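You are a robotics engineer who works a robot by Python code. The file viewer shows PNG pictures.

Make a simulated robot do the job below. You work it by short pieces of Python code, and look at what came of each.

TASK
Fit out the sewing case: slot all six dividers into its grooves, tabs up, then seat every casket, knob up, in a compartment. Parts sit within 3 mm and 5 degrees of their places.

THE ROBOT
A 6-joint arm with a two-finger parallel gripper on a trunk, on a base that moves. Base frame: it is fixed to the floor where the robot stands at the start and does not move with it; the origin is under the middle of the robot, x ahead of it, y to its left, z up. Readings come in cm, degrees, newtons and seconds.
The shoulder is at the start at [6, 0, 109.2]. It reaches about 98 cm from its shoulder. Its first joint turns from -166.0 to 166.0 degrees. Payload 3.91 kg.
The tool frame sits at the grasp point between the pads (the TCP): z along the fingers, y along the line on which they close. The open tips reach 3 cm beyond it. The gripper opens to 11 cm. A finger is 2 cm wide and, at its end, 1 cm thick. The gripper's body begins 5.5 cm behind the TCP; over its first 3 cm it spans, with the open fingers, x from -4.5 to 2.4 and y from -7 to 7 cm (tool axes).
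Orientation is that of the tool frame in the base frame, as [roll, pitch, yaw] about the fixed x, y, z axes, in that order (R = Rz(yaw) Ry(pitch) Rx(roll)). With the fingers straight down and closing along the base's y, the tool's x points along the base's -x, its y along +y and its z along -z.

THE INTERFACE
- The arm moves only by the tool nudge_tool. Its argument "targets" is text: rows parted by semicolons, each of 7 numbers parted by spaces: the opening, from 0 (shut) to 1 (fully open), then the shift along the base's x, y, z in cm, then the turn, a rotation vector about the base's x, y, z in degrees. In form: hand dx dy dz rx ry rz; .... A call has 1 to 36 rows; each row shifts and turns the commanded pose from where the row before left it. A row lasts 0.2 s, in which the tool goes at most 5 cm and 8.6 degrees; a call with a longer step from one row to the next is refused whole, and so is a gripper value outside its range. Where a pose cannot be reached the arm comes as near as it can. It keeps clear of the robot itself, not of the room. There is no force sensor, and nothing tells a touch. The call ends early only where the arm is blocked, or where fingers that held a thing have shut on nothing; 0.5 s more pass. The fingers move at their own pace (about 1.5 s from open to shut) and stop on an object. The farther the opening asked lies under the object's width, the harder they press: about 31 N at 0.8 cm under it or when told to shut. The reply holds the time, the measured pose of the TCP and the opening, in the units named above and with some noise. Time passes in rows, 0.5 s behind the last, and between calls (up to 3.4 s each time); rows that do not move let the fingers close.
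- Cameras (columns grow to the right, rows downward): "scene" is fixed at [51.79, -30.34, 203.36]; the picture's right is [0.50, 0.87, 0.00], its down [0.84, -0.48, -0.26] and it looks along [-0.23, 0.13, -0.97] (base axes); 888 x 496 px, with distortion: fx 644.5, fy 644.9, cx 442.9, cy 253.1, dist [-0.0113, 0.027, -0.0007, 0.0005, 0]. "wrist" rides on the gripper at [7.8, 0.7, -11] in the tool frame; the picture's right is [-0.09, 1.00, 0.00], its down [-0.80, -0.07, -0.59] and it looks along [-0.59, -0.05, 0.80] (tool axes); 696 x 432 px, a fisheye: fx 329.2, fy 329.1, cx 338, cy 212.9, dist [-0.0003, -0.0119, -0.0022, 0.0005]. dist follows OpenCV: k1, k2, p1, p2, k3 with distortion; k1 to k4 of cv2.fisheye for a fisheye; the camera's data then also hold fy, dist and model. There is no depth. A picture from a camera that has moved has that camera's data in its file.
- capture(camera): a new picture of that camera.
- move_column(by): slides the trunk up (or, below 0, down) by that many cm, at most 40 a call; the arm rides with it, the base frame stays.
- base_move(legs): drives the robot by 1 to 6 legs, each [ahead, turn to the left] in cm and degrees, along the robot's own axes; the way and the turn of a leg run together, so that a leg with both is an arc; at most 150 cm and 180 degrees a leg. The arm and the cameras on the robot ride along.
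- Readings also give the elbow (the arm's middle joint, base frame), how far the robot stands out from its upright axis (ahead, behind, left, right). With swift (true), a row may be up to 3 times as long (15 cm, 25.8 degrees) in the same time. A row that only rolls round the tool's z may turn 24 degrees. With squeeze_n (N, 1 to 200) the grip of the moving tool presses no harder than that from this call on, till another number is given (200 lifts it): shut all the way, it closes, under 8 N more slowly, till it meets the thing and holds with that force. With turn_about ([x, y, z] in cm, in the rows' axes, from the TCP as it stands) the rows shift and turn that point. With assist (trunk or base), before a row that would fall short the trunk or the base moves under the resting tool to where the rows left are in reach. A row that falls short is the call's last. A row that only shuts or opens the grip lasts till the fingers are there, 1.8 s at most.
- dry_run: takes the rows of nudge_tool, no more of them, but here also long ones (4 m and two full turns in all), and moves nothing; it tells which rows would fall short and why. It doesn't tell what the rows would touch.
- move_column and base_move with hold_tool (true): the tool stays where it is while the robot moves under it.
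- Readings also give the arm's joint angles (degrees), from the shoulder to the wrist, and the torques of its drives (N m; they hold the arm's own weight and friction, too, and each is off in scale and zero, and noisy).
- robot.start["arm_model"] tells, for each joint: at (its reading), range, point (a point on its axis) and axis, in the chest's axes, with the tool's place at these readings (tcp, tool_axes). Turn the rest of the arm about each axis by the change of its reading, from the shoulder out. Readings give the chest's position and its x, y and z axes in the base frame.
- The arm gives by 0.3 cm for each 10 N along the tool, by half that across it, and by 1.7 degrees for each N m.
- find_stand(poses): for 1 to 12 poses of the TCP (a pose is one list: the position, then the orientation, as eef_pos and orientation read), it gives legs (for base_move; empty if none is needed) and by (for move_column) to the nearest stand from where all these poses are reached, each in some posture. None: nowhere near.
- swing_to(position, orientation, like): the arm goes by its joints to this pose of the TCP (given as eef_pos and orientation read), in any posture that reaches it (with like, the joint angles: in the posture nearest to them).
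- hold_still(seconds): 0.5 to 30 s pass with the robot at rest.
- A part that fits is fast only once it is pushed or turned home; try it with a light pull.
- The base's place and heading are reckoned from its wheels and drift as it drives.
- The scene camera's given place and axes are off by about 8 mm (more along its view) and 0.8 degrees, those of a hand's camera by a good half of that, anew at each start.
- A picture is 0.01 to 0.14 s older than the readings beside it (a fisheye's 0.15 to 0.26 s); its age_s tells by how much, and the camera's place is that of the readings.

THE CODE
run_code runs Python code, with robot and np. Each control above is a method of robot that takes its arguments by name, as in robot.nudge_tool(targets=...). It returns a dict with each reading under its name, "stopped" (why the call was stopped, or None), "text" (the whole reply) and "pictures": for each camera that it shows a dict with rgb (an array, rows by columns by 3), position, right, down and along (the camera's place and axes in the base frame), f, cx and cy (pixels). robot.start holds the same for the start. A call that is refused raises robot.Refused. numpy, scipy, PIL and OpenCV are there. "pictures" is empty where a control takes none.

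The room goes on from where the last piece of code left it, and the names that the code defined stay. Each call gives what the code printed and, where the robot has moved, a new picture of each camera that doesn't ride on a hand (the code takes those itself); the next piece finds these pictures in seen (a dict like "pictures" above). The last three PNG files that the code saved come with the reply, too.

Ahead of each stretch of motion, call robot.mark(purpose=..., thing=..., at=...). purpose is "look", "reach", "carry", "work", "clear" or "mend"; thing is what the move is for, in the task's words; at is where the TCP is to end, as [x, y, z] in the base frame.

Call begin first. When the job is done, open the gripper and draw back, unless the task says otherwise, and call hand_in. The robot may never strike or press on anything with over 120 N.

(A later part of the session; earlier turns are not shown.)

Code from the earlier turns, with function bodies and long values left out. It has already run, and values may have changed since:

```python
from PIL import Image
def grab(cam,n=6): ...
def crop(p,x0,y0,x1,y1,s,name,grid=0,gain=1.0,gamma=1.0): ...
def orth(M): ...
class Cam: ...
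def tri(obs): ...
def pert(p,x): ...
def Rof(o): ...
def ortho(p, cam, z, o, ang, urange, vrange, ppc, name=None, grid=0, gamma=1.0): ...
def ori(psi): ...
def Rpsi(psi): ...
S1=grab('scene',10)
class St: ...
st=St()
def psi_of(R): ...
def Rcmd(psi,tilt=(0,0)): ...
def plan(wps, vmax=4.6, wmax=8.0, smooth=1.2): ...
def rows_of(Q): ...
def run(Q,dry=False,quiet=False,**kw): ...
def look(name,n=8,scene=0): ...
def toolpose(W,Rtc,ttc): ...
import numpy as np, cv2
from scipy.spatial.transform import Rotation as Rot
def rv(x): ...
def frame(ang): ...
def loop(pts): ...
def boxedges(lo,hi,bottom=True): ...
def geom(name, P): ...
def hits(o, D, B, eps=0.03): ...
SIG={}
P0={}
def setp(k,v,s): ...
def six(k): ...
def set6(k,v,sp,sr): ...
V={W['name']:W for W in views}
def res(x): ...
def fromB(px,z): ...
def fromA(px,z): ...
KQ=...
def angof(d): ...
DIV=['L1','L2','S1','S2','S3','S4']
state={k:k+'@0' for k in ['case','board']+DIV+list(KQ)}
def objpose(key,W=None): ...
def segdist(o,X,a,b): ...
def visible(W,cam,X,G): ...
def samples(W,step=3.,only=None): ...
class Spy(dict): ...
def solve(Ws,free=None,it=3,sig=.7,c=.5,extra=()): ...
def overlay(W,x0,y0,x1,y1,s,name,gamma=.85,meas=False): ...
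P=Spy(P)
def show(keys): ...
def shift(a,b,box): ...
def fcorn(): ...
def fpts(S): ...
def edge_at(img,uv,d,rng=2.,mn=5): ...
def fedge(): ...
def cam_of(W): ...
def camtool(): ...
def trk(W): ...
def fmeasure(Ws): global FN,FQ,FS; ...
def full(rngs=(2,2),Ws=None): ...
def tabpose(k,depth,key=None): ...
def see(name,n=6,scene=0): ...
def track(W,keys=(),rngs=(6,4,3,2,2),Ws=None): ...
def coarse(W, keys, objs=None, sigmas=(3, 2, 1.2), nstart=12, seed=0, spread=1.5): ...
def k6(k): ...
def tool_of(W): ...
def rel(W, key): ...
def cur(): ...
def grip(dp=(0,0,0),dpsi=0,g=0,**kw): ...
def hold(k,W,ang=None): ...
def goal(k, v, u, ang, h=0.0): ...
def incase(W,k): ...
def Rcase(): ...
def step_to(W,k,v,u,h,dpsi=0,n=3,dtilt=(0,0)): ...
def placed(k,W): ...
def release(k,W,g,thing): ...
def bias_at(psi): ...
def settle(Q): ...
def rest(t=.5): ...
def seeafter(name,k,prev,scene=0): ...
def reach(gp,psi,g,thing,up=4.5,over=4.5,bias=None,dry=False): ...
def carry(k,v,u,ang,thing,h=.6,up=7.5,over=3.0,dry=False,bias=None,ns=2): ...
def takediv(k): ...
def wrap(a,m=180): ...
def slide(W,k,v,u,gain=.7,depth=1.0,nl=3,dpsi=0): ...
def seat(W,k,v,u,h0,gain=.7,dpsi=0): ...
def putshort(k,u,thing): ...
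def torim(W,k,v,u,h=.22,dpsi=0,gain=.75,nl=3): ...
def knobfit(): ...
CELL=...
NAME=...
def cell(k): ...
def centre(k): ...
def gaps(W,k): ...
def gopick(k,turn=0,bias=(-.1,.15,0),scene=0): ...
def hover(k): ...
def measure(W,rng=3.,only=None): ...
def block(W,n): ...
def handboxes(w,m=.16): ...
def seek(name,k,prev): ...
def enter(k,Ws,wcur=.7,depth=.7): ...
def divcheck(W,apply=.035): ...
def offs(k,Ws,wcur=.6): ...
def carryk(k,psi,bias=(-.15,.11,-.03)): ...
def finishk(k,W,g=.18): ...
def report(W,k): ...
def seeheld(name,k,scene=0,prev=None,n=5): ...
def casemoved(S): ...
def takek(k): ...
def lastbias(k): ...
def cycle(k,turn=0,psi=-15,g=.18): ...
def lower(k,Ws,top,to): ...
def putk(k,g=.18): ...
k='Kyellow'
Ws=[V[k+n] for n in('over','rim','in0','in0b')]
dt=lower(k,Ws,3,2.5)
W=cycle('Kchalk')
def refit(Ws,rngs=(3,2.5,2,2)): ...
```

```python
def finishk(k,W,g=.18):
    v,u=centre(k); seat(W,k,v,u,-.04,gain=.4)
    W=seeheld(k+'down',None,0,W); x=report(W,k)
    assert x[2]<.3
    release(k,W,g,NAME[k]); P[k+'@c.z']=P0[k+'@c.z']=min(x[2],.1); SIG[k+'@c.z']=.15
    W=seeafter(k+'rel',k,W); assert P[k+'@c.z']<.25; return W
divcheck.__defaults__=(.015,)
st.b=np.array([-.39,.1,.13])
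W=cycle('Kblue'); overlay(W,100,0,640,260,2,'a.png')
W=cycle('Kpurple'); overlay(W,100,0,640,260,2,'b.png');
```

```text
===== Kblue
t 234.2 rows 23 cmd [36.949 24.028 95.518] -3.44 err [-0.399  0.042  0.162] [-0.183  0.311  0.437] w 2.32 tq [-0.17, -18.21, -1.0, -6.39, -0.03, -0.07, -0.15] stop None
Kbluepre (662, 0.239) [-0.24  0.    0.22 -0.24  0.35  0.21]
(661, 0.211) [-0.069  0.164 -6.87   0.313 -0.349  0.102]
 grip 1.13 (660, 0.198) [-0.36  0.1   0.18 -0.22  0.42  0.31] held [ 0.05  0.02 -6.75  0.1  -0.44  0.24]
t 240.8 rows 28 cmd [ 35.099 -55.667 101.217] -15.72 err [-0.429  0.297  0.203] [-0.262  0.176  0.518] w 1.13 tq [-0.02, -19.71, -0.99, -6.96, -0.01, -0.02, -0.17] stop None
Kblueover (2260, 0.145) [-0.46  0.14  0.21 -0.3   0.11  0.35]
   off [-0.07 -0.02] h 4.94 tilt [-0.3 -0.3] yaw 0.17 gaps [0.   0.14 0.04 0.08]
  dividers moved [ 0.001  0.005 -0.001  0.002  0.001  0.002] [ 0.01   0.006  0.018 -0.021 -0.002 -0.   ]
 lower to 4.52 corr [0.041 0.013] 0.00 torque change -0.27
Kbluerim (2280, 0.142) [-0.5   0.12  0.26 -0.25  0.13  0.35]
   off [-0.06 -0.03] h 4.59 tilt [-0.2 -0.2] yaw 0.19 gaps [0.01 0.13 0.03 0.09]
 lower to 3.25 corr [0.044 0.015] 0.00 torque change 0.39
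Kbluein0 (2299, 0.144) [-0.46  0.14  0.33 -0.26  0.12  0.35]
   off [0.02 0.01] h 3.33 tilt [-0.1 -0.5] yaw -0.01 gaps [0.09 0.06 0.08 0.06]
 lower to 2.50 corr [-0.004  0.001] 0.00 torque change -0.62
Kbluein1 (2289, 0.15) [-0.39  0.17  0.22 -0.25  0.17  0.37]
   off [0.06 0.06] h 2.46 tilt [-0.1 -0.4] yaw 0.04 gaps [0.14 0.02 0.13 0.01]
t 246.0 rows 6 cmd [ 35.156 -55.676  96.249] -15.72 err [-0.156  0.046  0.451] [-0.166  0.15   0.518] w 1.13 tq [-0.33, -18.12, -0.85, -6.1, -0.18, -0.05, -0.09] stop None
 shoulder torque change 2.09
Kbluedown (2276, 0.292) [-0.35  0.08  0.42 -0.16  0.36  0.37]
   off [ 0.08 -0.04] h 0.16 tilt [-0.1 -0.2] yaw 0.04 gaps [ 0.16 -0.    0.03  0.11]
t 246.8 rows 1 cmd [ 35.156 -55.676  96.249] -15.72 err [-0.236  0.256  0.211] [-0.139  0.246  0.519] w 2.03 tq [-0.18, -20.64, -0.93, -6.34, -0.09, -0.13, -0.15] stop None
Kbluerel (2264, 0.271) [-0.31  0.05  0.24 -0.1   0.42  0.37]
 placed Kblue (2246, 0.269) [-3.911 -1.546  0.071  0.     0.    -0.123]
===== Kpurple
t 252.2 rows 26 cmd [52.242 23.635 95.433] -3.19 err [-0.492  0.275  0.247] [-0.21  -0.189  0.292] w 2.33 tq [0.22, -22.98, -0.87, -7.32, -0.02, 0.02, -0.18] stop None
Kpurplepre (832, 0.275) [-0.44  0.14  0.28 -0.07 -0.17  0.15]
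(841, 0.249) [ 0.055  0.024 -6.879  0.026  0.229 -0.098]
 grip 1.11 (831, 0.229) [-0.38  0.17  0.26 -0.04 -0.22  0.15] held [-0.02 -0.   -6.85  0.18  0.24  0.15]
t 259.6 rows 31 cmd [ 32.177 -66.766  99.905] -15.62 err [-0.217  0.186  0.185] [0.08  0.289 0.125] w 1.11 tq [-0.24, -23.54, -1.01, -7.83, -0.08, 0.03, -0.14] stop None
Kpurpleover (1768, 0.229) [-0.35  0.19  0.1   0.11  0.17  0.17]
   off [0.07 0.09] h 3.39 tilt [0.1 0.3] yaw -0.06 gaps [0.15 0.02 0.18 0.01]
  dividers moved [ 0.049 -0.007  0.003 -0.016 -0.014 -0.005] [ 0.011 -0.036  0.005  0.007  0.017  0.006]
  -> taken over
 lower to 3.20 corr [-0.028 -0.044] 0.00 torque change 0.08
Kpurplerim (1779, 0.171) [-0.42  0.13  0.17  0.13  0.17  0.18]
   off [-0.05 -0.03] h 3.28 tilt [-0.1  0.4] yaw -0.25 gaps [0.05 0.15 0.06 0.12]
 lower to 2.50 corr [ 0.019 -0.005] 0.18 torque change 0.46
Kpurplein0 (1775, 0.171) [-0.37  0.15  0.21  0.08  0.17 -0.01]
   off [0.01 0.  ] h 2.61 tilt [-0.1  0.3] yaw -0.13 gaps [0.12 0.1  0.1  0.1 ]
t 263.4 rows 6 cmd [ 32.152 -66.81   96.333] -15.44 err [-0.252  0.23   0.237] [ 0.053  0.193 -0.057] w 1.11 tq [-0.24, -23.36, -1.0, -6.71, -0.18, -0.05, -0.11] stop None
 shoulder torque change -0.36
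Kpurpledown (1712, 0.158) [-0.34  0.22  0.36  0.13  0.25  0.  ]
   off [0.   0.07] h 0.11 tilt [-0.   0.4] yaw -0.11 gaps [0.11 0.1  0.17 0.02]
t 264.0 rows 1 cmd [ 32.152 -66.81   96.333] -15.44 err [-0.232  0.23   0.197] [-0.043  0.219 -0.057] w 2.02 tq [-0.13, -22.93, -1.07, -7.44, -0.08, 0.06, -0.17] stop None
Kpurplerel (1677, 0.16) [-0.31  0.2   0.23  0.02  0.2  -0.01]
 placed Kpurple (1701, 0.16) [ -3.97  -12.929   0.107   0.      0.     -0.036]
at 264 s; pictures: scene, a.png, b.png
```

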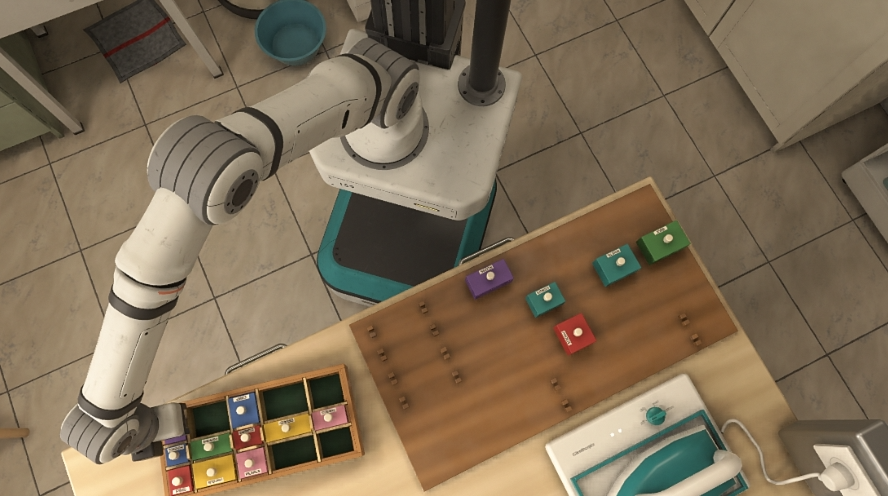

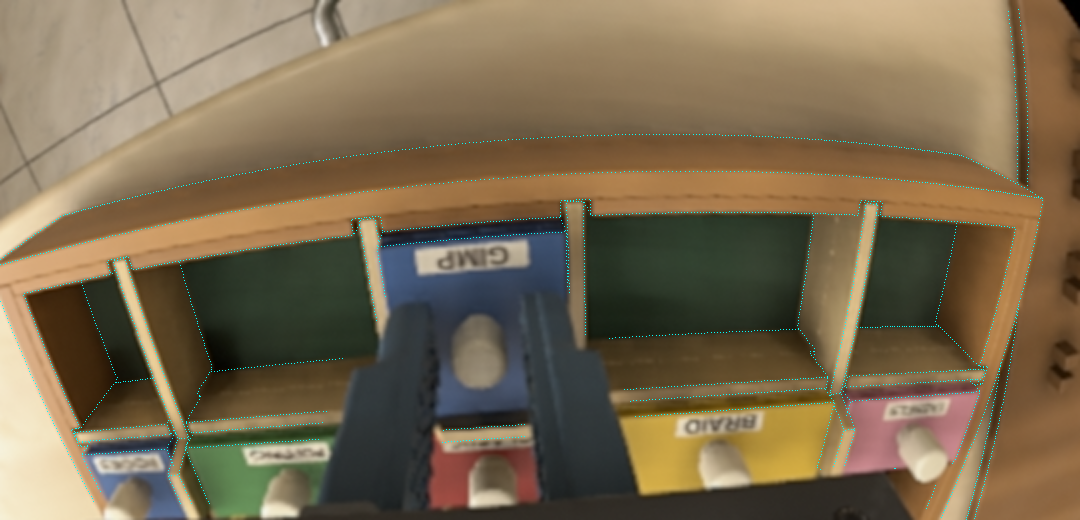

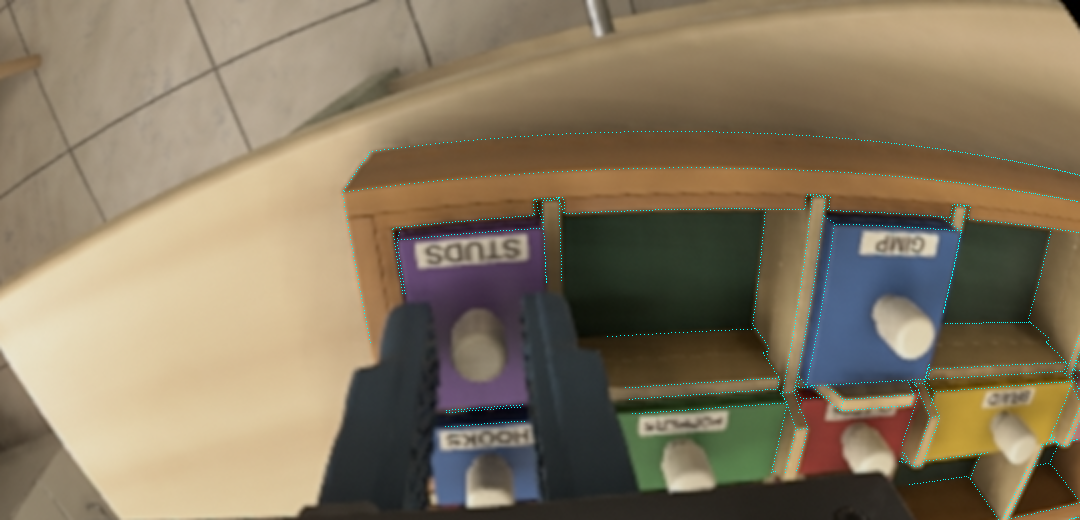

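```python
W=cycle('Kgreen'); overlay(W,100,0,640,260,2,'a.png')
W=cycle('Krivets'); overlay(W,100,0,640,260,2,'b.png');
```

```text
===== Kgreen
t 269.9 rows 28 cmd [44.434 22.056 95.525] -3.4 err [-0.394  0.374  0.295] [0.006 0.1   0.301] w 2.31 tq [-0.28, -19.63, -1.11, -6.49, -0.08, -0.11, -0.12] stop None
Kgreenpre (974, 0.184) [-0.21  0.23  0.34  0.    0.16  0.18]
(978, 0.175) [-0.077 -0.057 -7.012  0.023 -0.173  0.049]
 grip 1.15 (1016, 0.166) [-0.2   0.25  0.3  -0.01  0.16  0.16] held [-0.09 -0.01 -6.95  0.04 -0.26  0.06]
t 276.2 rows 27 cmd [ 36.974 -49.486 100.098] -15.54 err [-0.164  0.206  0.152] [-0.096  0.027  0.341] w 1.15 tq [-0.13, -18.34, -1.03, -6.83, -0.05, 0.0, -0.14] stop None
Kgreenover (2025, 0.168) [-0.26  0.08  0.24 -0.02  0.18  0.21]
   off [ 0.12 -0.05] h 3.63 tilt [-0.1 -0.3] yaw 0.26 gaps [ 0.2  -0.04  0.06  0.15]
  dividers moved [ 0.014  0.018  0.001  0.018 -0.     0.001] [-0.001  0.026  0.004 -0.     0.011  0.   ]
  -> taken over
 lower to 3.20 corr [-0.07   0.025] -0.17 torque change 0.32
Kgreenrim (1984, 0.158) [-0.2   0.16  0.3  -0.05  0.16  0.37]
   off [0.08 0.07] h 3.26 tilt [-0.2 -0.4] yaw 0.27 gaps [0.17 0.01 0.17 0.04]
 lower to 2.50 corr [-0.061 -0.021] 0.00 torque change -0.17
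Kgreenin0 (1967, 0.162) [-0.28  0.16  0.27 -0.05  0.15  0.36]
   off [-0.05  0.02] h 2.52 tilt [-0.2 -0.3] yaw 0.20 gaps [0.04 0.15 0.13 0.09]
t 280.0 rows 6 cmd [ 36.866 -49.46   96.405] -15.72 err [-0.116  0.3    0.455] [-0.123 -0.07   0.516] w 1.15 tq [0.42, -15.36, -1.02, -3.85, -0.04, 0.1, -0.2] stop None
 shoulder torque change 2.83
Kgreendown (2002, 0.177) [-0.23  0.21  0.38  0.01  0.17  0.39]
   off [-0.01  0.08] h 0.07 tilt [-0.2 -0.2] yaw 0.23 gaps [0.09 0.1  0.19 0.03]
t 280.8 rows 1 cmd [ 36.866 -49.46   96.405] -15.72 err [-0.386  0.3    0.175] [-0.123 -0.07   0.516] w 1.94 tq [-0.22, -18.62, -0.91, -6.45, -0.1, 0.08, -0.12] stop None
Kgreenrel (1976, 0.175) [-0.31  0.24  0.09  0.03  0.09  0.4 ]
 placed Kgreen (1977, 0.161) [-4.008  5.088  0.113  0.     0.     0.398]
===== Krivets
t 285.2 rows 22 cmd [43.776 12.345 95.42 ] -3.12 err [-0.206  0.205  0.18 ] [-0.305 -0.085  0.519] w 2.54 tq [0.26, -18.23, -1.02, -5.66, -0.01, -0.1, -0.18] stop None
Krivetspre (853, 0.185) [-0.25  0.18  0.33 -0.37 -0.1   0.19]
(851, 0.182) [ 0.045  0.031 -6.9    0.375  0.098 -0.077]
 grip 1.14 (853, 0.183) [-0.15  0.15  0.28 -0.35 -0.09  0.38] held [-0.06  0.02 -6.81  0.3  -0.15 -0.07]
t 291.5 rows 27 cmd [ 33.5   -61.496  99.86 ] -15.4 err [-0.32   0.196  0.12 ] [-0.193  0.053  0.304] w 1.14 tq [-0.29, -21.38, -0.96, -7.65, -0.08, -0.08, -0.15] stop None
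Krivetsover (1816, 0.176) [-0.33  0.1   0.27 -0.16  0.12  0.3 ]
   off [-0.07 -0.08] h 3.54 tilt [0.1 0. ] yaw 0.17 gaps [0.03 0.18 0.   0.17]
  dividers moved [ 0.008 -0.005 -0.004 -0.01  -0.001  0.   ] [ 0.037 -0.014  0.002  0.004  0.003 -0.011]
 lower to 3.20 corr [0.044 0.05 ] 0.00 torque change -0.57
Krivetsrim (1875, 0.173) [-0.27  0.09  0.3  -0.16  0.11  0.29]
   off [ 0.04 -0.03] h 3.23 tilt [ 0.1 -0. ] yaw 0.06 gaps [0.15 0.07 0.06 0.12]
 lower to 2.50 corr [-0.007  0.035] 0.00 torque change 0.45
Krivetsin0 (1809, 0.181) [-0.37  0.07  0.24 -0.14  0.14  0.3 ]
   off [-0.07 -0.04] h 2.47 tilt [0.2 0.1] yaw 0.08 gaps [0.04 0.18 0.05 0.13]
t 295.3 rows 6 cmd [ 33.589 -61.417  96.315] -15.4 err [-0.299  0.047  0.485] [-0.219 -0.044  0.304] w 1.14 tq [-1.54, -21.5, -0.92, -6.27, 0.11, -0.02, -0.12] stop None
 shoulder torque change 0.00
Krivetsdown (1885, 0.2) [-0.23  0.05  0.44 -0.16  0.18  0.33]
   off [ 0.09 -0.01] h 0.16 tilt [0.1 0.2] yaw 0.11 gaps [0.2  0.02 0.08 0.1 ]
t 295.9 rows 1 cmd [ 33.589 -61.417  96.315] -15.4 err [-0.149  0.137  0.265] [-0.193  0.053  0.304] w 1.96 tq [-0.09, -21.8, -0.93, -7.13, -0.09, 0.01, -0.14] stop None
Krivetsrel (1834, 0.192) [-0.22  0.02  0.21 -0.23  0.14  0.29]
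 placed Krivets (1814, 0.187) [-3.91  -7.509  0.162  0.     0.    -0.061]
at 296 s; pictures: scene, a.png, b.png
```

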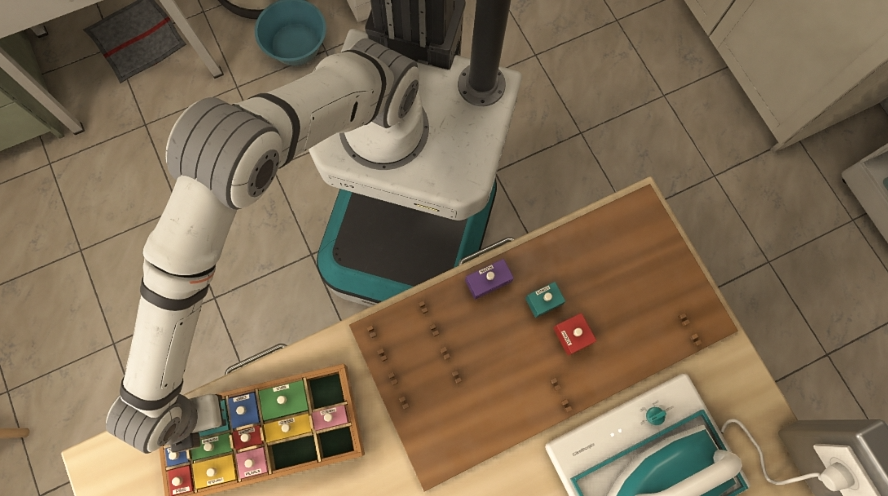

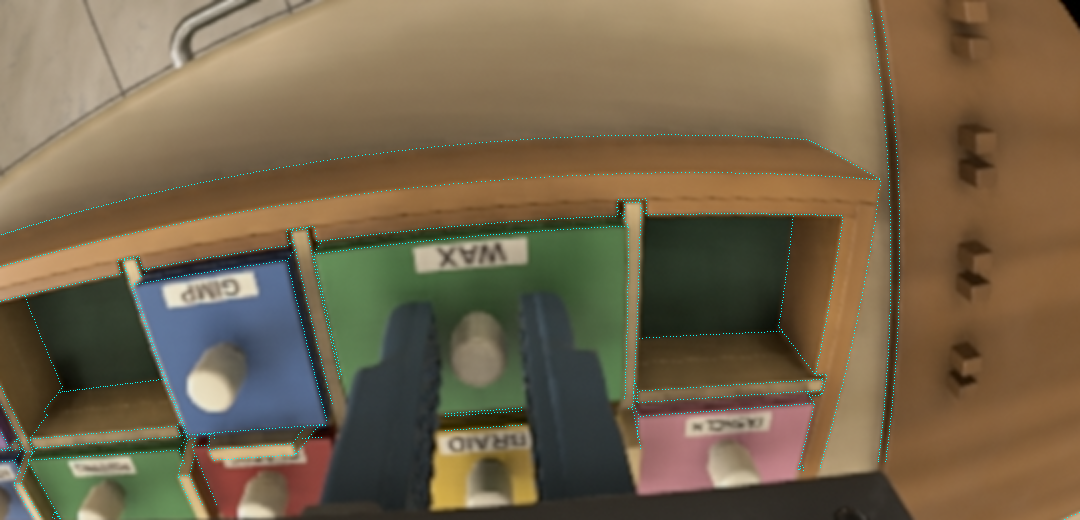

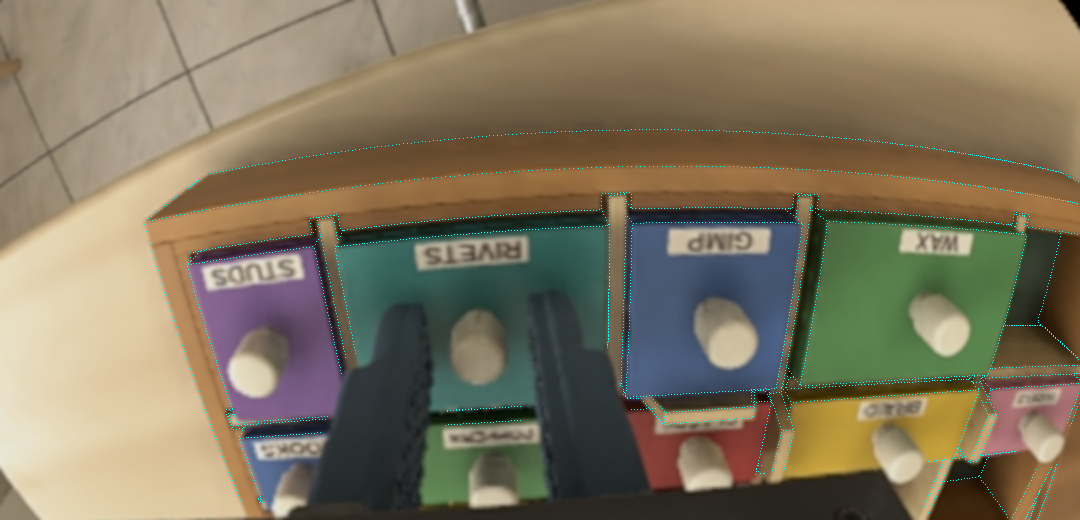

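```python
W=cycle('Kbigred',turn=-90); overlay(W,100,0,640,260,2,'a.png')
W=cycle('Kcords'); overlay(W,100,0,640,260,2,'b.png');
```

```text
===== Kbigred
t 300.4 rows 22 cmd [50.724 -0.735 95.419] -93.04 err [-0.334  0.245  0.211] [0.11  0.195 0.341] w 2.51 tq [-0.06, -18.84, -1.01, -5.84, -0.01, -0.07, -0.19] stop None
Kbigredpre (654, 0.442) [-0.2   0.07  0.23  0.09  0.27  0.13]
Traceback (most recent call last):
  File "code65", line 2, in <module>
    W=cycle('Kbigred',turn=-90); overlay(W,100,0,640,260,2,'a.png')
  File "code59", line 5, in cycle
    print('=====',k); gopick(k,turn,bias=st.b+[.06,.02,.04]); takek(k); W=carryk(k,psi,bias=st.b); W=putk(k,g); st.b=lastbias(k); return W
                      ~~~~~~^^^^^^^^^^^^^^^^^^^^^^^^^^^^^^^^
  File "code48", line 22, in gopick
    W=seeheld(k+'pre',None,scene); print(track(W,[state[k]],(3,2,2)),rel(W,state[k])); return W
  File "code56", line 16, in seeheld
    print(name,o,trk(W).round(2)); assert o[1]<.4
                                          ^^^^^^^
AssertionError
at 300 s; pictures: scene
```

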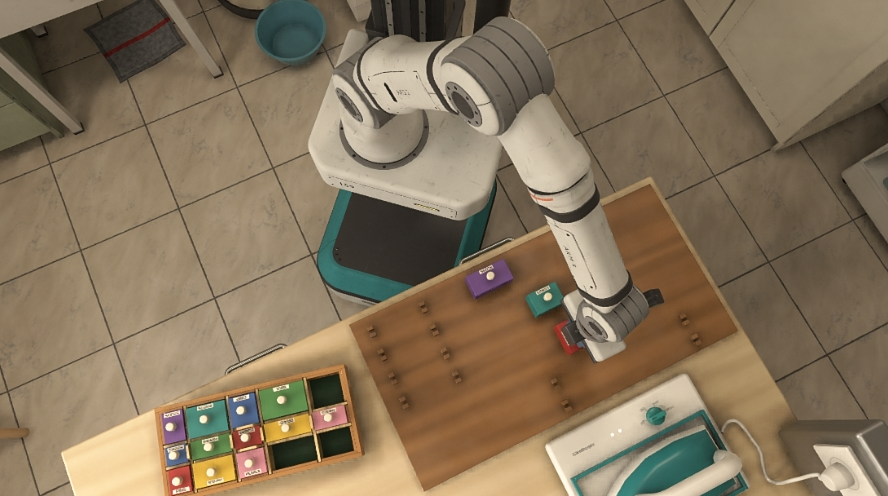

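```python
k='Kbigred'; W=V[k+'pre']; print({n:(len(W['M'][n]['w']),np.median(abs(block(W,n))).round(2)) for n in W['M']})
print(track(W,[state[k]],(3,2,2)),rel(W,state[k])); print({n:(len(W['M'][n]['w']),np.median(abs(block(W,n))).round(2)) for n in W['M']})
overlay(W,20,50,540,260,3.1,'a.png',meas=True);
```

```text
{'board': (172, np.float64(0.12)), 'Kfloss': (100, np.float64(0.45)), 'Kcords': (195, np.float64(0.79)), 'Kbigred': (187, np.float64(0.88))}
(650, 0.401) [-0.042 -0.036 -6.798 -0.027 -0.326 89.592]
{'board': (171, np.float64(0.06)), 'Kfloss': (100, np.float64(0.41)), 'Kcords': (194, np.float64(0.56)), 'Kbigred': (185, np.float64(1.03))}
at 300 s; pictures: a.png
```

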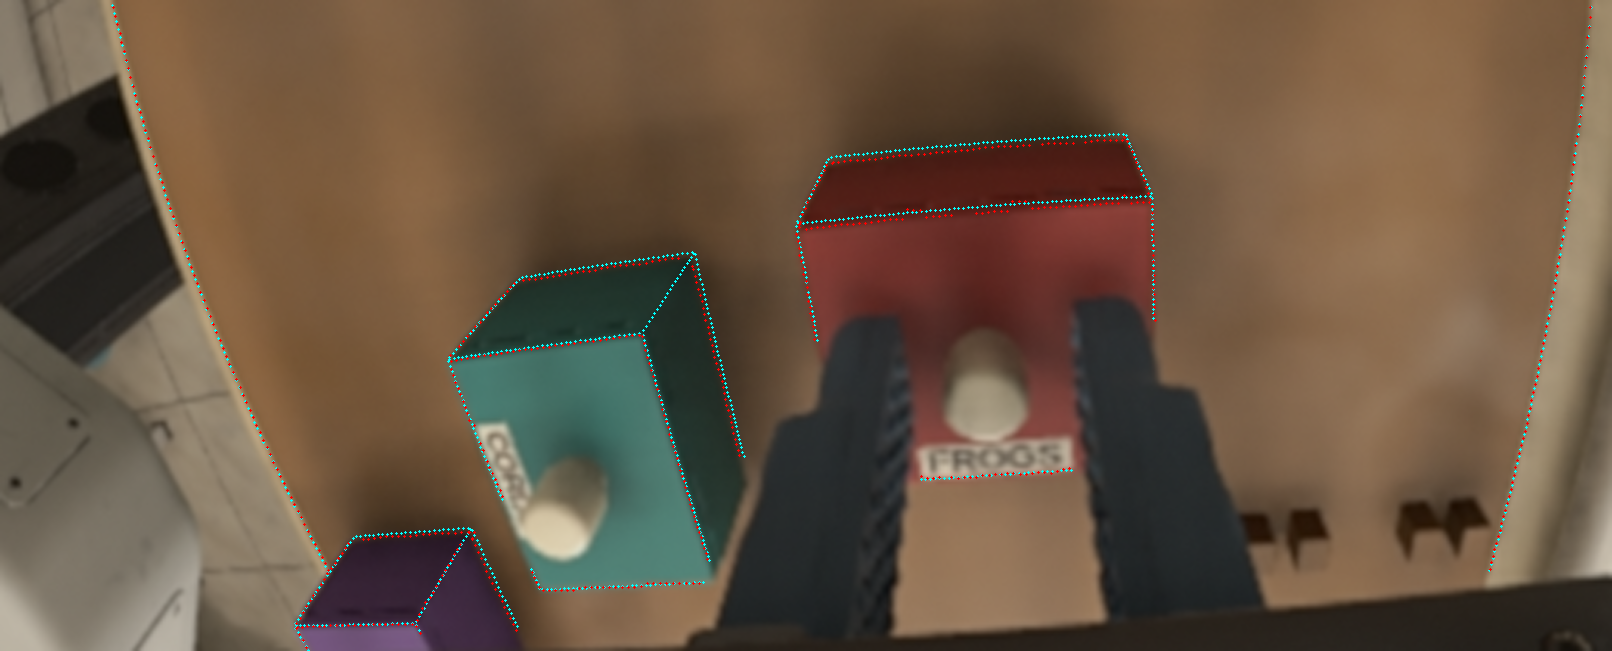

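```python
Ws=[V[n] for n in ['scene0','B','C','L1pre','L2pre','Kbeadspre','Kpearlspre','Kclaspspre','Khookspre','Kbigredpre']]
fr=set(sum([k6('w'+W['name']) for W in Ws[1:]],[]))
for n in('Kbigred','Kcords','Kfloss'):
    for c in '.a','.b': SIG[n+c]=.06; fr.add(n+c)
    fr|=set(k6(n+'@0'))
for r_ in (3,2.5,2,2):
    for W in Ws: measure(W,r_)
    o=solve(Ws,free=lambda q:q in fr,c=r_/3,it=3)
print(o,[(n,round(P[n+'.a'],2),round(P[n+'.b'],2)) for n in('Kbigred','Kcords','Kfloss')]); W=V[k+'pre']; print(rel(W,state[k]),{n:np.median(abs(block(W,n))).round(2) for n in W['M']})
takek(k); W=carryk(k,-15,bias=st.b+[.03,0,0]); overlay(W,100,0,640,260,2.4,'a.png');
```

```text
(12656, 0.252) [('Kbigred', np.float64(5.41), np.float64(4.88)), ('Kcords', np.float64(3.9), np.float64(5.41)), ('Kfloss', np.float64(3.9), np.float64(7.41))]
[-0.02  -0.038 -6.797 -0.064 -0.276 89.798] {'board': np.float64(0.11), 'Kfloss': np.float64(0.37), 'Kcords': np.float64(0.62), 'Kbigred': np.float64(0.66)}
 grip 1.17 (684, 0.338) [-0.19  0.11  0.21  0.07  0.29  0.23] held [-0.02  0.03 -6.77 -0.12  0.06 89.98]
t 305.5 rows 21 cmd [ 38.689 -42.663  99.819] -15.46 err [-0.249  0.063  0.281] [-0.07   0.123 -0.044] w 1.17 tq [-0.24, -17.0, -1.04, -6.56, -0.08, 0.07, -0.13] stop None
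Kbigredover (1390, 0.193) [-0.36  0.08  0.23 -0.15  0.17 -0.08]
   off [-0.06 -0.05] h 3.54 tilt [0.  0.1] yaw -0.64 gaps [0.03 0.15 0.02 0.13]
at 306 s; pictures: scene, a.png
```

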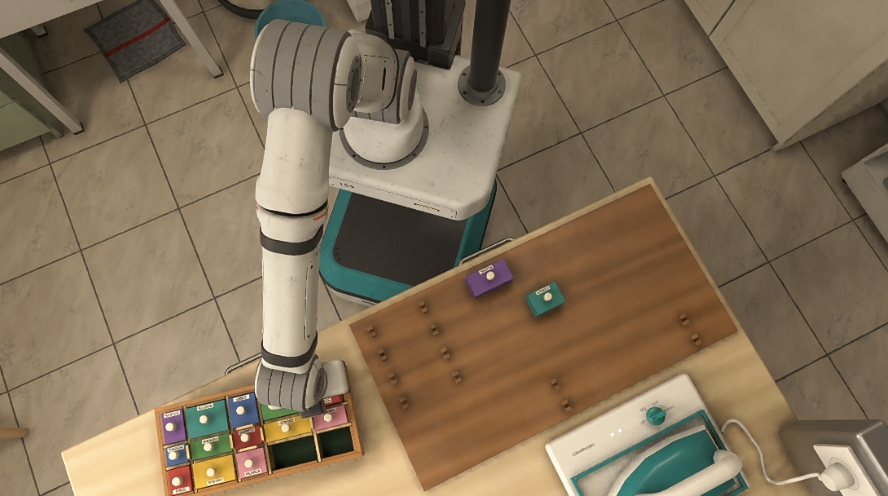

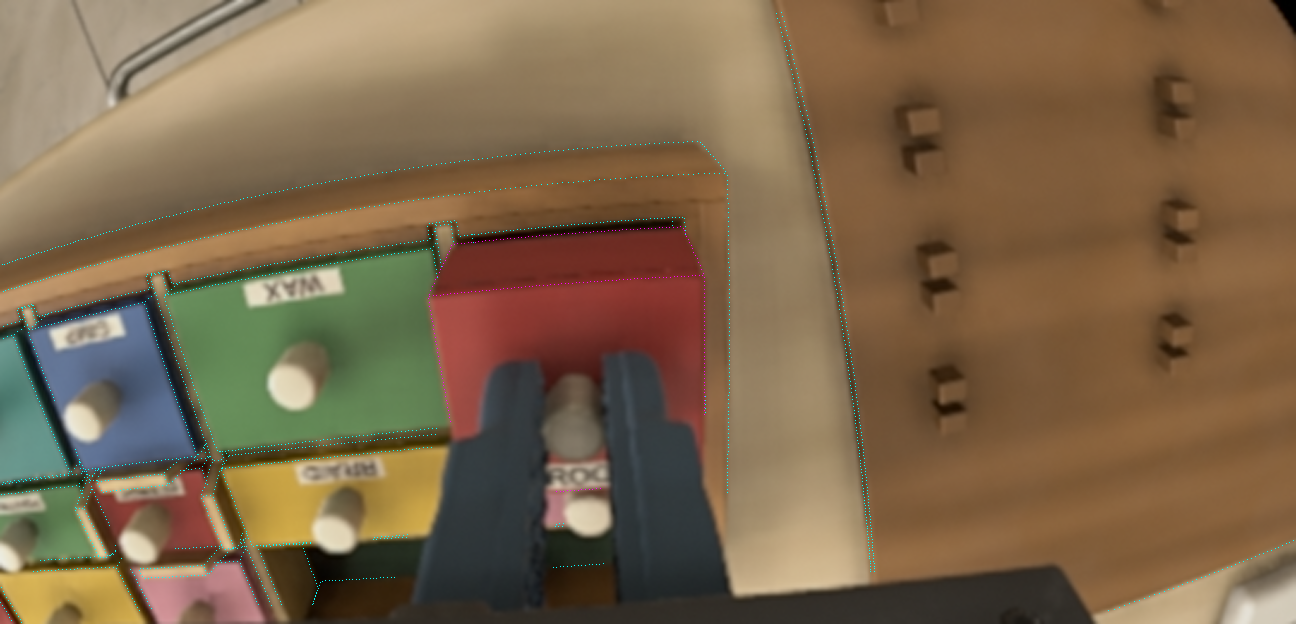

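```python
def seeheld(name,k,scene=0,prev=None,n=5):
    W=see(name,n,scene); kk=k6('w'+name)
    if prev is not None:
        e=trk(prev); Rw=rv(e[3:])@Rcmd(st.psi,st.tilt); x=np.r_[st.p+e[:3]-W['tt'],np.degrees(Rot.from_matrix(Rw@W['Rt'].T).as_rotvec())]
        for a,b in zip(kk,x): P[a]=b
    sc=coarse(W,kk,objs=[o for o in state if o!=k],spread=1.5,nstart=8); o=track(W,[state[k]] if k else [],rngs=(3,2,2))
    print(name,o,trk(W).round(2)); assert o[1]<(.55 if name.endswith('pre') else .4)
    return W
W=putk('Kbigred'); st.b=lastbias('Kbigred'); overlay(W,100,0,640,260,2,'a.png')
W=cycle('Kcords'); overlay(W,100,0,640,260,2,'b.png');
```

```text
dividers moved [ 0.001  0.    -0.001 -0.001  0.004  0.   ] [-0.002  0.     0.     0.001 -0.    -0.005]
 lower to 3.20 corr [0.036 0.033] 0.45 torque change 0.44
Kbigredrim (1341, 0.181) [-0.29  0.14  0.2  -0.11  0.23 -0.02]
   off [-0.02  0.06] h 3.19 tilt [0.1 0.1] yaw 0.11 gaps [0.1  0.13 0.15 0.03]
 lower to 2.50 corr [ 0.036 -0.017] 0.00 torque change -0.89
Kbigredin0 (1368, 0.162) [-0.25  0.14  0.24 -0.15  0.16 -0.02]
   off [0.09 0.05] h 2.52 tilt [-0.   0.1] yaw -0.04 gaps [0.21 0.03 0.15 0.05]
t 309.2 rows 6 cmd [ 38.722 -42.677  96.234] -15.01 err [-0.302  0.277  0.376] [-0.219 -0.045  0.207] w 1.17 tq [-0.19, -15.59, -0.95, -5.44, 0.01, -0.06, -0.2] stop None
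 shoulder torque change 1.86
Kbigreddown (1347, 0.173) [-0.23  0.13  0.35 -0.31 -0.08  0.01]
   off [0.1  0.02] h 0.07 tilt [-0.3  0.2] yaw -0.02 gaps [0.22 0.02 0.12 0.08]
t 310.2 rows 1 cmd [ 38.722 -42.677  96.234] -15.01 err [-0.452  0.237  0.286] [-0.219 -0.045  0.207] w 2.03 tq [-0.09, -17.45, -1.09, -5.97, -0.09, -0.02, -0.14] stop None
Kbigredrel (1337, 0.174) [-0.29  0.15  0.17 -0.36 -0.17  0.01]
 placed Kbigred (1344, 0.166) [-3.898 12.029  0.083  0.     0.    89.972]
===== Kcords
t 313.7 rows 17 cmd [43.02  -2.102 95.464] -3.16 err [-0.07   0.262  0.176] [-0.3    0.015  0.459] w 2.63 tq [-0.19, -15.16, -0.9, -5.17, -0.03, -0.11, -0.19] stop None
Kcordspre (652, 0.222) [-0.14  0.25  0.29 -0.46  0.09  0.25]
(652, 0.193) [-0.074 -0.062 -6.914  0.444 -0.032 -0.031]
 grip 1.12 (654, 0.178) [-0.11  0.23  0.18 -0.43  0.01  0.31] held [-0.11  0.03 -6.75  0.19 -0.12  0.  ]
t 318.6 rows 20 cmd [ 46.958 -44.993  99.845] -15.48 err [-0.108  0.223  0.205] [0.123 0.07  0.382] w 1.12 tq [-0.24, -20.65, -0.97, -7.17, -0.07, 0.04, -0.12] stop None
Kcordsover (1612, 0.206) [-0.16  0.08  0.15 -0.03  0.24  0.15]
   off [ 0.13 -0.01] h 3.48 tilt [-0.  -0.1] yaw -0.15 gaps [ 0.22 -0.05  0.1   0.12]
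  dividers moved [-0.013 -0.011 -0.002 -0.     0.005  0.03 ] [ 0.017 -0.019 -0.006 -0.001  0.     0.006]
  -> taken over
 lower to 3.20 corr [-0.088  0.01 ] 0.00 torque change 0.21
Kcordsrim (1529, 0.184) [-0.14  0.1   0.21 -0.03  0.23  0.16]
   off [0.06 0.01] h 3.27 tilt [-0. -0.] yaw -0.22 gaps [0.14 0.03 0.11 0.08]
 lower to 2.50 corr [-0.052 -0.003] 0.16 torque change -0.29
Kcordsin0 (1518, 0.186) [-0.18  0.13  0.19 -0.04  0.25 -0.02]
   off [-0.04  0.02] h 2.55 tilt [-0.1 -0.1] yaw -0.23 gaps [0.04 0.13 0.11 0.07]
t 322.3 rows 6 cmd [ 46.839 -44.962  96.267] -15.32 err [-0.189  0.312  0.413] [0.026 0.096 0.124] w 1.12 tq [-0.04, -18.08, -0.96, -5.89, -0.13, -0.22, -0.13] stop None
 shoulder torque change 2.65
Kcordsdown (1745, 0.248) [-0.2   0.15  0.38 -0.05  0.29 -0.03]
   off [-0.06  0.02] h 0.15 tilt [-0.1 -0. ] yaw -0.24 gaps [0.03 0.14 0.12 0.07]
t 323.1 rows 1 cmd [ 46.839 -44.962  96.267] -15.32 err [-0.249  0.292  0.183] [0.026 0.096 0.224] w 2.02 tq [-0.06, -21.1, -0.98, -6.62, -0.06, -0.01, -0.15] stop None
Kcordsrel (1749, 0.261) [-0.19  0.15  0.14 -0.09  0.3  -0.02]
 placed Kcords (1743, 0.251) [ 4.438 11.973  0.103  0.     0.    -0.179]
at 323 s; pictures: scene, a.png, b.png
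```

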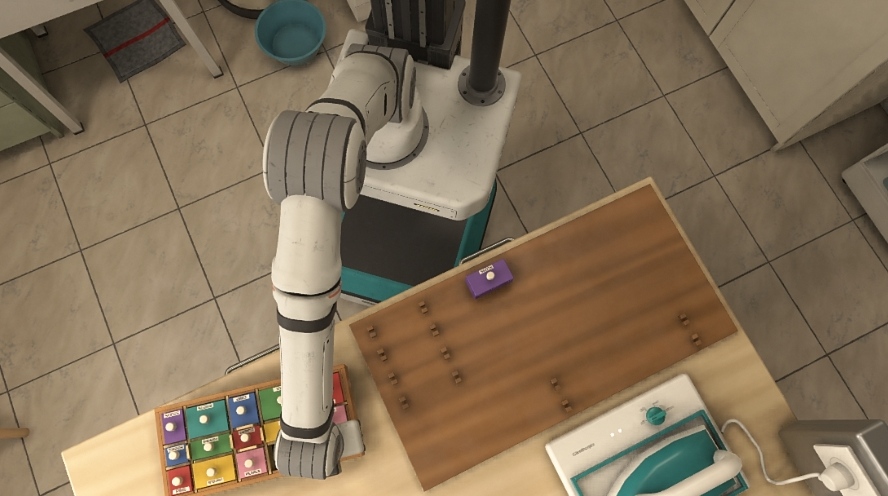

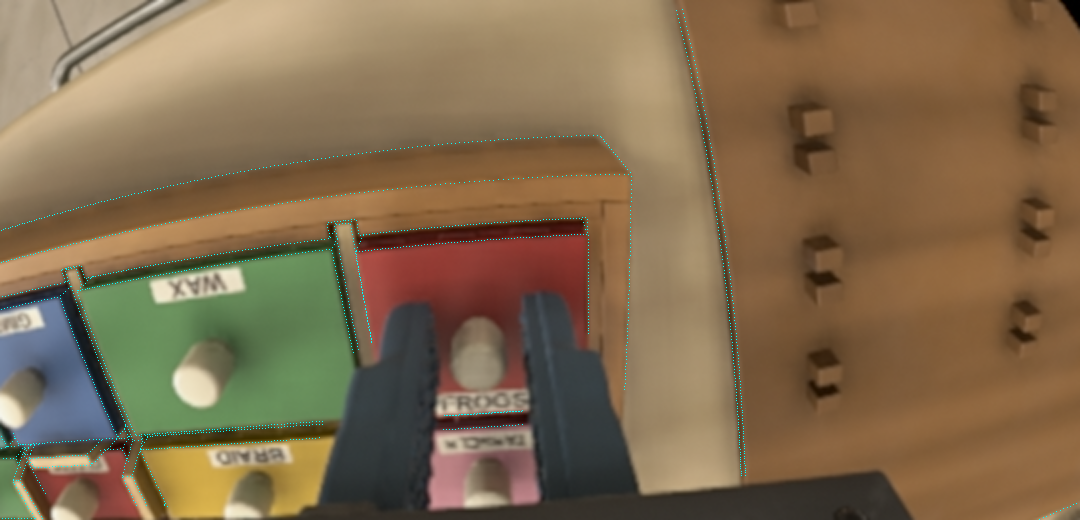

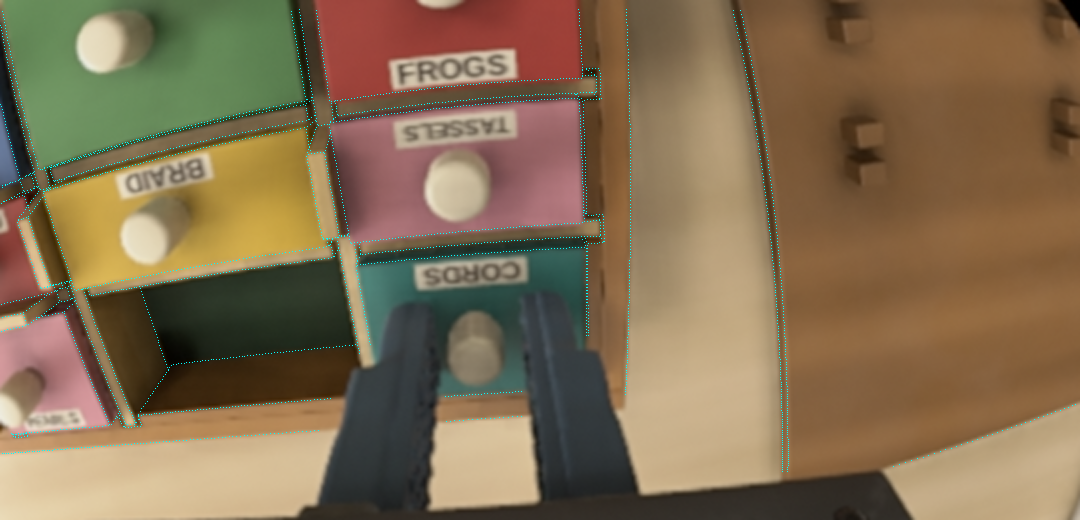

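```python
refit([V['Kcordsrel'],V['Kcordsin0'],V['Kbigredrel']],rngs=(2.5,2))
def takek(k):
    W=V[k+'pre']; x=rel(W,state[k]); assert abs(x[0])<.45 and abs(x[1])<.45 and abs(x[2]+6.86)<.3
    dp=frame(st.psi)@[x[0]*.7,x[1]*.8,0] if abs(x[1])>.08 or abs(x[0])>.25 else np.zeros(3)
    grip(dp,quiet=True); assert 1.0<st.last['width']<1.4
    W=see(k+'grip'); kk=k6('w'+W['name']); sc=coarse(W,kk,nstart=8); track(W,rngs=(3,2))
    key=hold(k,W); setp(key+'.y',.015,.03); W['state']=dict(state); o=track(W,[key],(3,2,2)); print(' grip',st.last['width'],o,trk(W).round(2),'held',six(key).round(2))
    return W
W=cycle('Kfloss'); overlay(W,60,0,660,260,2,'b.png');
```

```text
(4655, 0.165)
L1 [-1.23 -0.06  0.03  0.    0.18  0.09] L2 [ 2.21 -0.05  0.05  0.    0.18  0.  ] S1 [ -0.01   9.     0.06   0.     0.15 -90.11] S2 [ -0.02 -10.98   0.06   0.     0.15 -90.1 ] S3 [ -0.03  -3.99   0.06   0.     0.14 -90.05] S4 [ -0.03   0.95   0.06   0.     0.42 -89.97] 
Kribbon [ 0.46 -7.46  0.09] -0.2; Kchalk [ 0.47 11.93  0.07] 0.3; Kpins [  4.46 -13.02   0.1 ] 0.1; Kblue [-3.92 -1.6   0.07] -0.2; Kpearls [ 4.5  -1.61  0.07] -0.2; Kcords [ 4.45 11.95  0.08] -0.2; Khooks [  0.51 -13.05   0.14] 0.2; Krivets [-3.92 -7.52  0.13] -0.0; Kgreen [-4.    5.03  0.07] 0.1; Kbeads [ 4.41 -7.54  0.14] -0.1; Kbigred [-3.9  12.01  0.09] -0.2; Kclasps [ 0.44 -1.6   0.07] 0.2; Kyellow [0.49 4.98 0.09] 0.2; Kpurple [ -3.96 -12.93   0.06] 0.0; 
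===== Kfloss
t 326.4 rows 16 cmd [34.911 -8.894 95.505] -2.96 err [-0.431  0.274  0.025] [-0.305 -0.085  0.064] w 2.35 tq [-0.19, -10.82, -1.01, -4.96, 0.02, -0.06, -0.19] stop None
Kflosspre (658, 0.177) [-0.29  0.24  0.25 -0.45 -0.06 -0.15]
(654, 0.195) [ 0.183 -0.041 -6.899  0.454  0.092  0.501]
 grip 1.14 (680, 0.194) [-0.31  0.31  0.13 -0.43 -0.02  0.4 ] held [ 0.19  0.02 -6.76  0.4  -0.09 -0.31]
t 331.5 rows 21 cmd [ 44.646 -51.659  99.892] -15.17 err [-0.296  0.329  0.208] [-0.122 -0.071  0.47 ] w 1.14 tq [-0.03, -21.39, -0.98, -7.57, -0.04, 0.02, -0.16] stop None
Kflossover (1933, 0.196) [-0.35  0.16  0.15 -0.21 -0.    0.32]
   off [-0.19 -0.  ] h 3.48 tilt [ 0.4 -0. ] yaw 0.46 gaps [-0.1   0.27  0.1   0.11]
  dividers moved [-0.018 -0.01  -0.004 -0.017 -0.002  0.   ] [-0.026 -0.014 -0.001 -0.002 -0.006 -0.004]
  -> taken over
 lower to 3.20 corr [0.142 0.003] -0.32 torque change -0.30
Kflossrim (1951, 0.182) [-0.39  0.15  0.19 -0.2  -0.    0.14]
   off [-0.06 -0.01] h 3.22 tilt [ 0.5 -0. ] yaw -0.06 gaps [0.05 0.18 0.11 0.13]
 lower to 2.50 corr [0.05  0.001] 0.00 torque change 0.25
Kflossin0 (1976, 0.183) [-0.3   0.17  0.24 -0.19  0.01  0.15]
   off [0.06 0.03] h 2.60 tilt [0.3 0. ] yaw -0.26 gaps [0.17 0.04 0.14 0.09]
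t 335.2 rows 6 cmd [ 44.806 -51.71   96.276] -15.49 err [-0.246  0.26   0.374] [-0.219 -0.044  0.291] w 1.14 tq [0.0, -19.61, -0.93, -6.65, -0.01, -0.06, -0.17] stop None
 shoulder torque change 1.83
Kflossdown (2451, 0.173) [-0.27  0.16  0.4  -0.2   0.01  0.18]
   off [0.06 0.02] h 0.12 tilt [0.3 0. ] yaw -0.22 gaps [0.17 0.04 0.13 0.1 ]
t 336.0 rows 1 cmd [ 44.806 -51.71   96.276] -15.49 err [-0.186  0.21   0.294] [-0.219 -0.044  0.291] w 1.93 tq [-0.2, -21.89, -1.07, -6.77, -0.08, -0.06, -0.16] stop None
Kflossrel (2455, 0.176) [-0.3   0.15  0.2  -0.2   0.03  0.19]
 placed Kfloss (2442, 0.169) [ 4.516  4.963  0.149  0.     0.    -0.479]
at 336 s; pictures: scene, b.png
```

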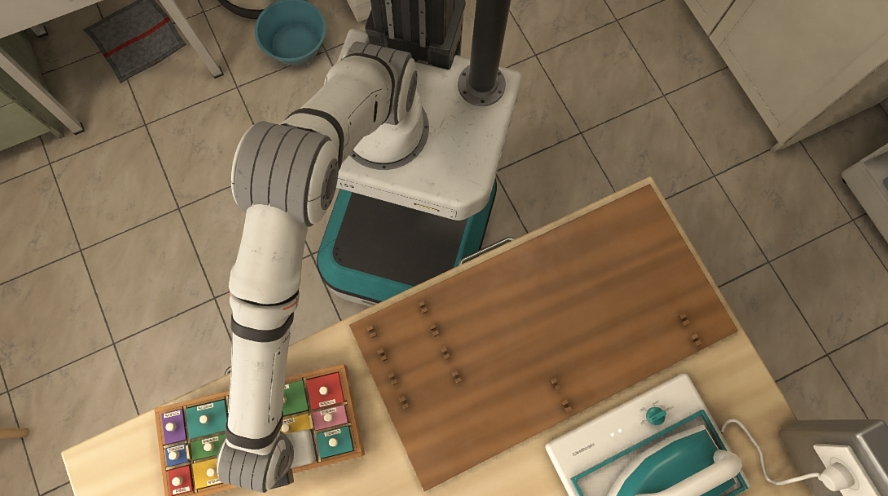

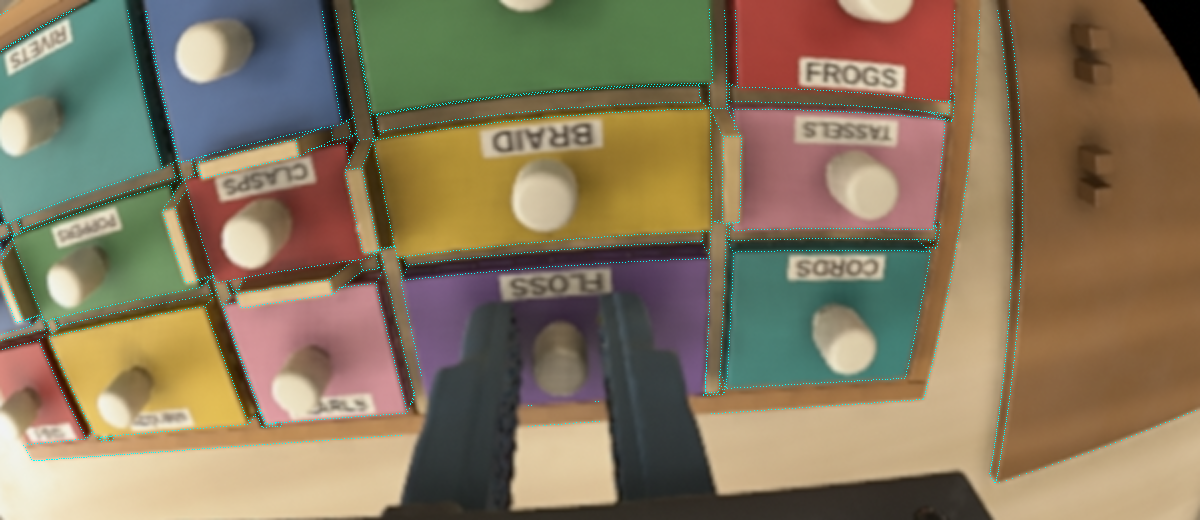

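```python
end=np.array([32,-42,112.]); robot.mark(purpose='clear',thing='sewing case',at=end.tolist())
Q=settle(settle(plan([dict(p=st.p+[0,0,6],v=2.2),dict(p=end,g=1.0,v=3)],smooth=1))); print(run(Q,dry=True)); run(Q)
W=seeheld('final',None,8,n=8); S=W['scene']; casemoved(S)
refit([W,S,V['Kflossrel']],rngs=(2.5,2,2))
print('off nominal (mm): across, along, up; yaw')
for k,(r_,c_,_) in CELL.items():
    x=six(k+'@c'); print(k,((x[:3]-[[-4,.5,4.5][r_],[-13,-7.5,-1.5,5,12][c_],0])*10).round(1),'%.1f'%wrap(x[5],90),end=' | ')
overlay(S,145,355,375,496,6,'a.png'); crop(W,20,40,340,260,4,'b.png')
d=np.abs(S['img']*S1['img'].mean()/S['img'].mean()-S1['img']).max(2); Image.fromarray(np.clip(d*3,0,255).astype(np.uint8)).save('c.png')
```

```text
every row is in reach
t 338.7 rows 13 cmd [ 32. -42. 112.] -15.49 err [-0.17  0.4   0.12] [-0.236  0.272  0.192] w 10.96 tq [-0.25, -11.2, -0.92, -7.83, -0.11, 0.08, -0.14] stop None
final (917, 0.141) [-0.15  0.2   0.28 -0.3   0.24  0.2 ]
case shift px [array([-0.04, -0.03], dtype=float32), array([-0.27,  0.28], dtype=float32), array([-0.23, -0.47], dtype=float32)]
(3506, 0.137)
L1 [-1.23 -0.04  0.03  0.   -0.01  0.03] L2 [ 2.2  -0.03  0.05  0.    0.17  0.02] S1 [ -0.02   9.     0.06   0.     0.03 -90.08] S2 [ -0.02 -10.98   0.06   0.     0.09 -90.1 ] S3 [ -0.02  -3.99   0.06   0.     0.22 -90.18] S4 [ -0.01   0.96   0.06   0.     0.36 -89.95] 
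Kfloss [4.51 4.98 0.13] -0.4; Kribbon [ 0.48 -7.48  0.07] -0.2; Kchalk [ 0.48 11.95  0.04] 0.3; Kpins [  4.46 -12.98   0.13] 0.2; Kblue [-3.91 -1.6   0.07] 0.0; Kpearls [ 4.52 -1.62  0.04] -0.1; Kcords [ 4.45 11.97  0.07] -0.2; Khooks [  0.51 -13.02   0.09] 0.2; Krivets [-3.9  -7.56  0.06] -0.2; Kgreen [-4.03  5.05  0.05] 0.0; Kbeads [ 4.43 -7.56  0.12] -0.0; Kbigred [-3.88 12.02  0.06] -0.1; Kclasps [ 0.44 -1.59  0.06] 0.2; Kyellow [ 0.52  4.97 -0.03] 0.4; Kpurple [ -3.91 -12.9    0.1 ] -0.1; 
off nominal (mm): across, along, up; yaw
Kfloss [ 0.1 -0.2  1.3] -0.4 | Kribbon [-0.2  0.2  0.7] -0.2 | Kchalk [-0.2 -0.5  0.4] 0.3 | Kpins [-0.4  0.2  1.3] 0.2 | Kblue [ 0.9 -1.   0.7] 0.0 | Kpearls [ 0.2 -1.2  0.4] -0.1 | Kcords [-0.5 -0.3  0.7] -0.2 | Khooks [ 0.1 -0.2  0.9] 0.2 | Krivets [ 1.  -0.6  0.6] -0.2 | Kgreen [-0.3  0.5  0.5] 0.0 | Kbeads [-0.7 -0.6  1.2] -0.0 | Kbigred [1.2 0.2 0.6] -0.1 | Kclasps [-0.6 -0.9  0.6] 0.2 | Kyellow [ 0.2 -0.3 -0.3] 0.4 | Kpurple [0.9 1.  1. ] -0.1 |
at 339 s; pictures: scene, a.png, b.png, c.png
```

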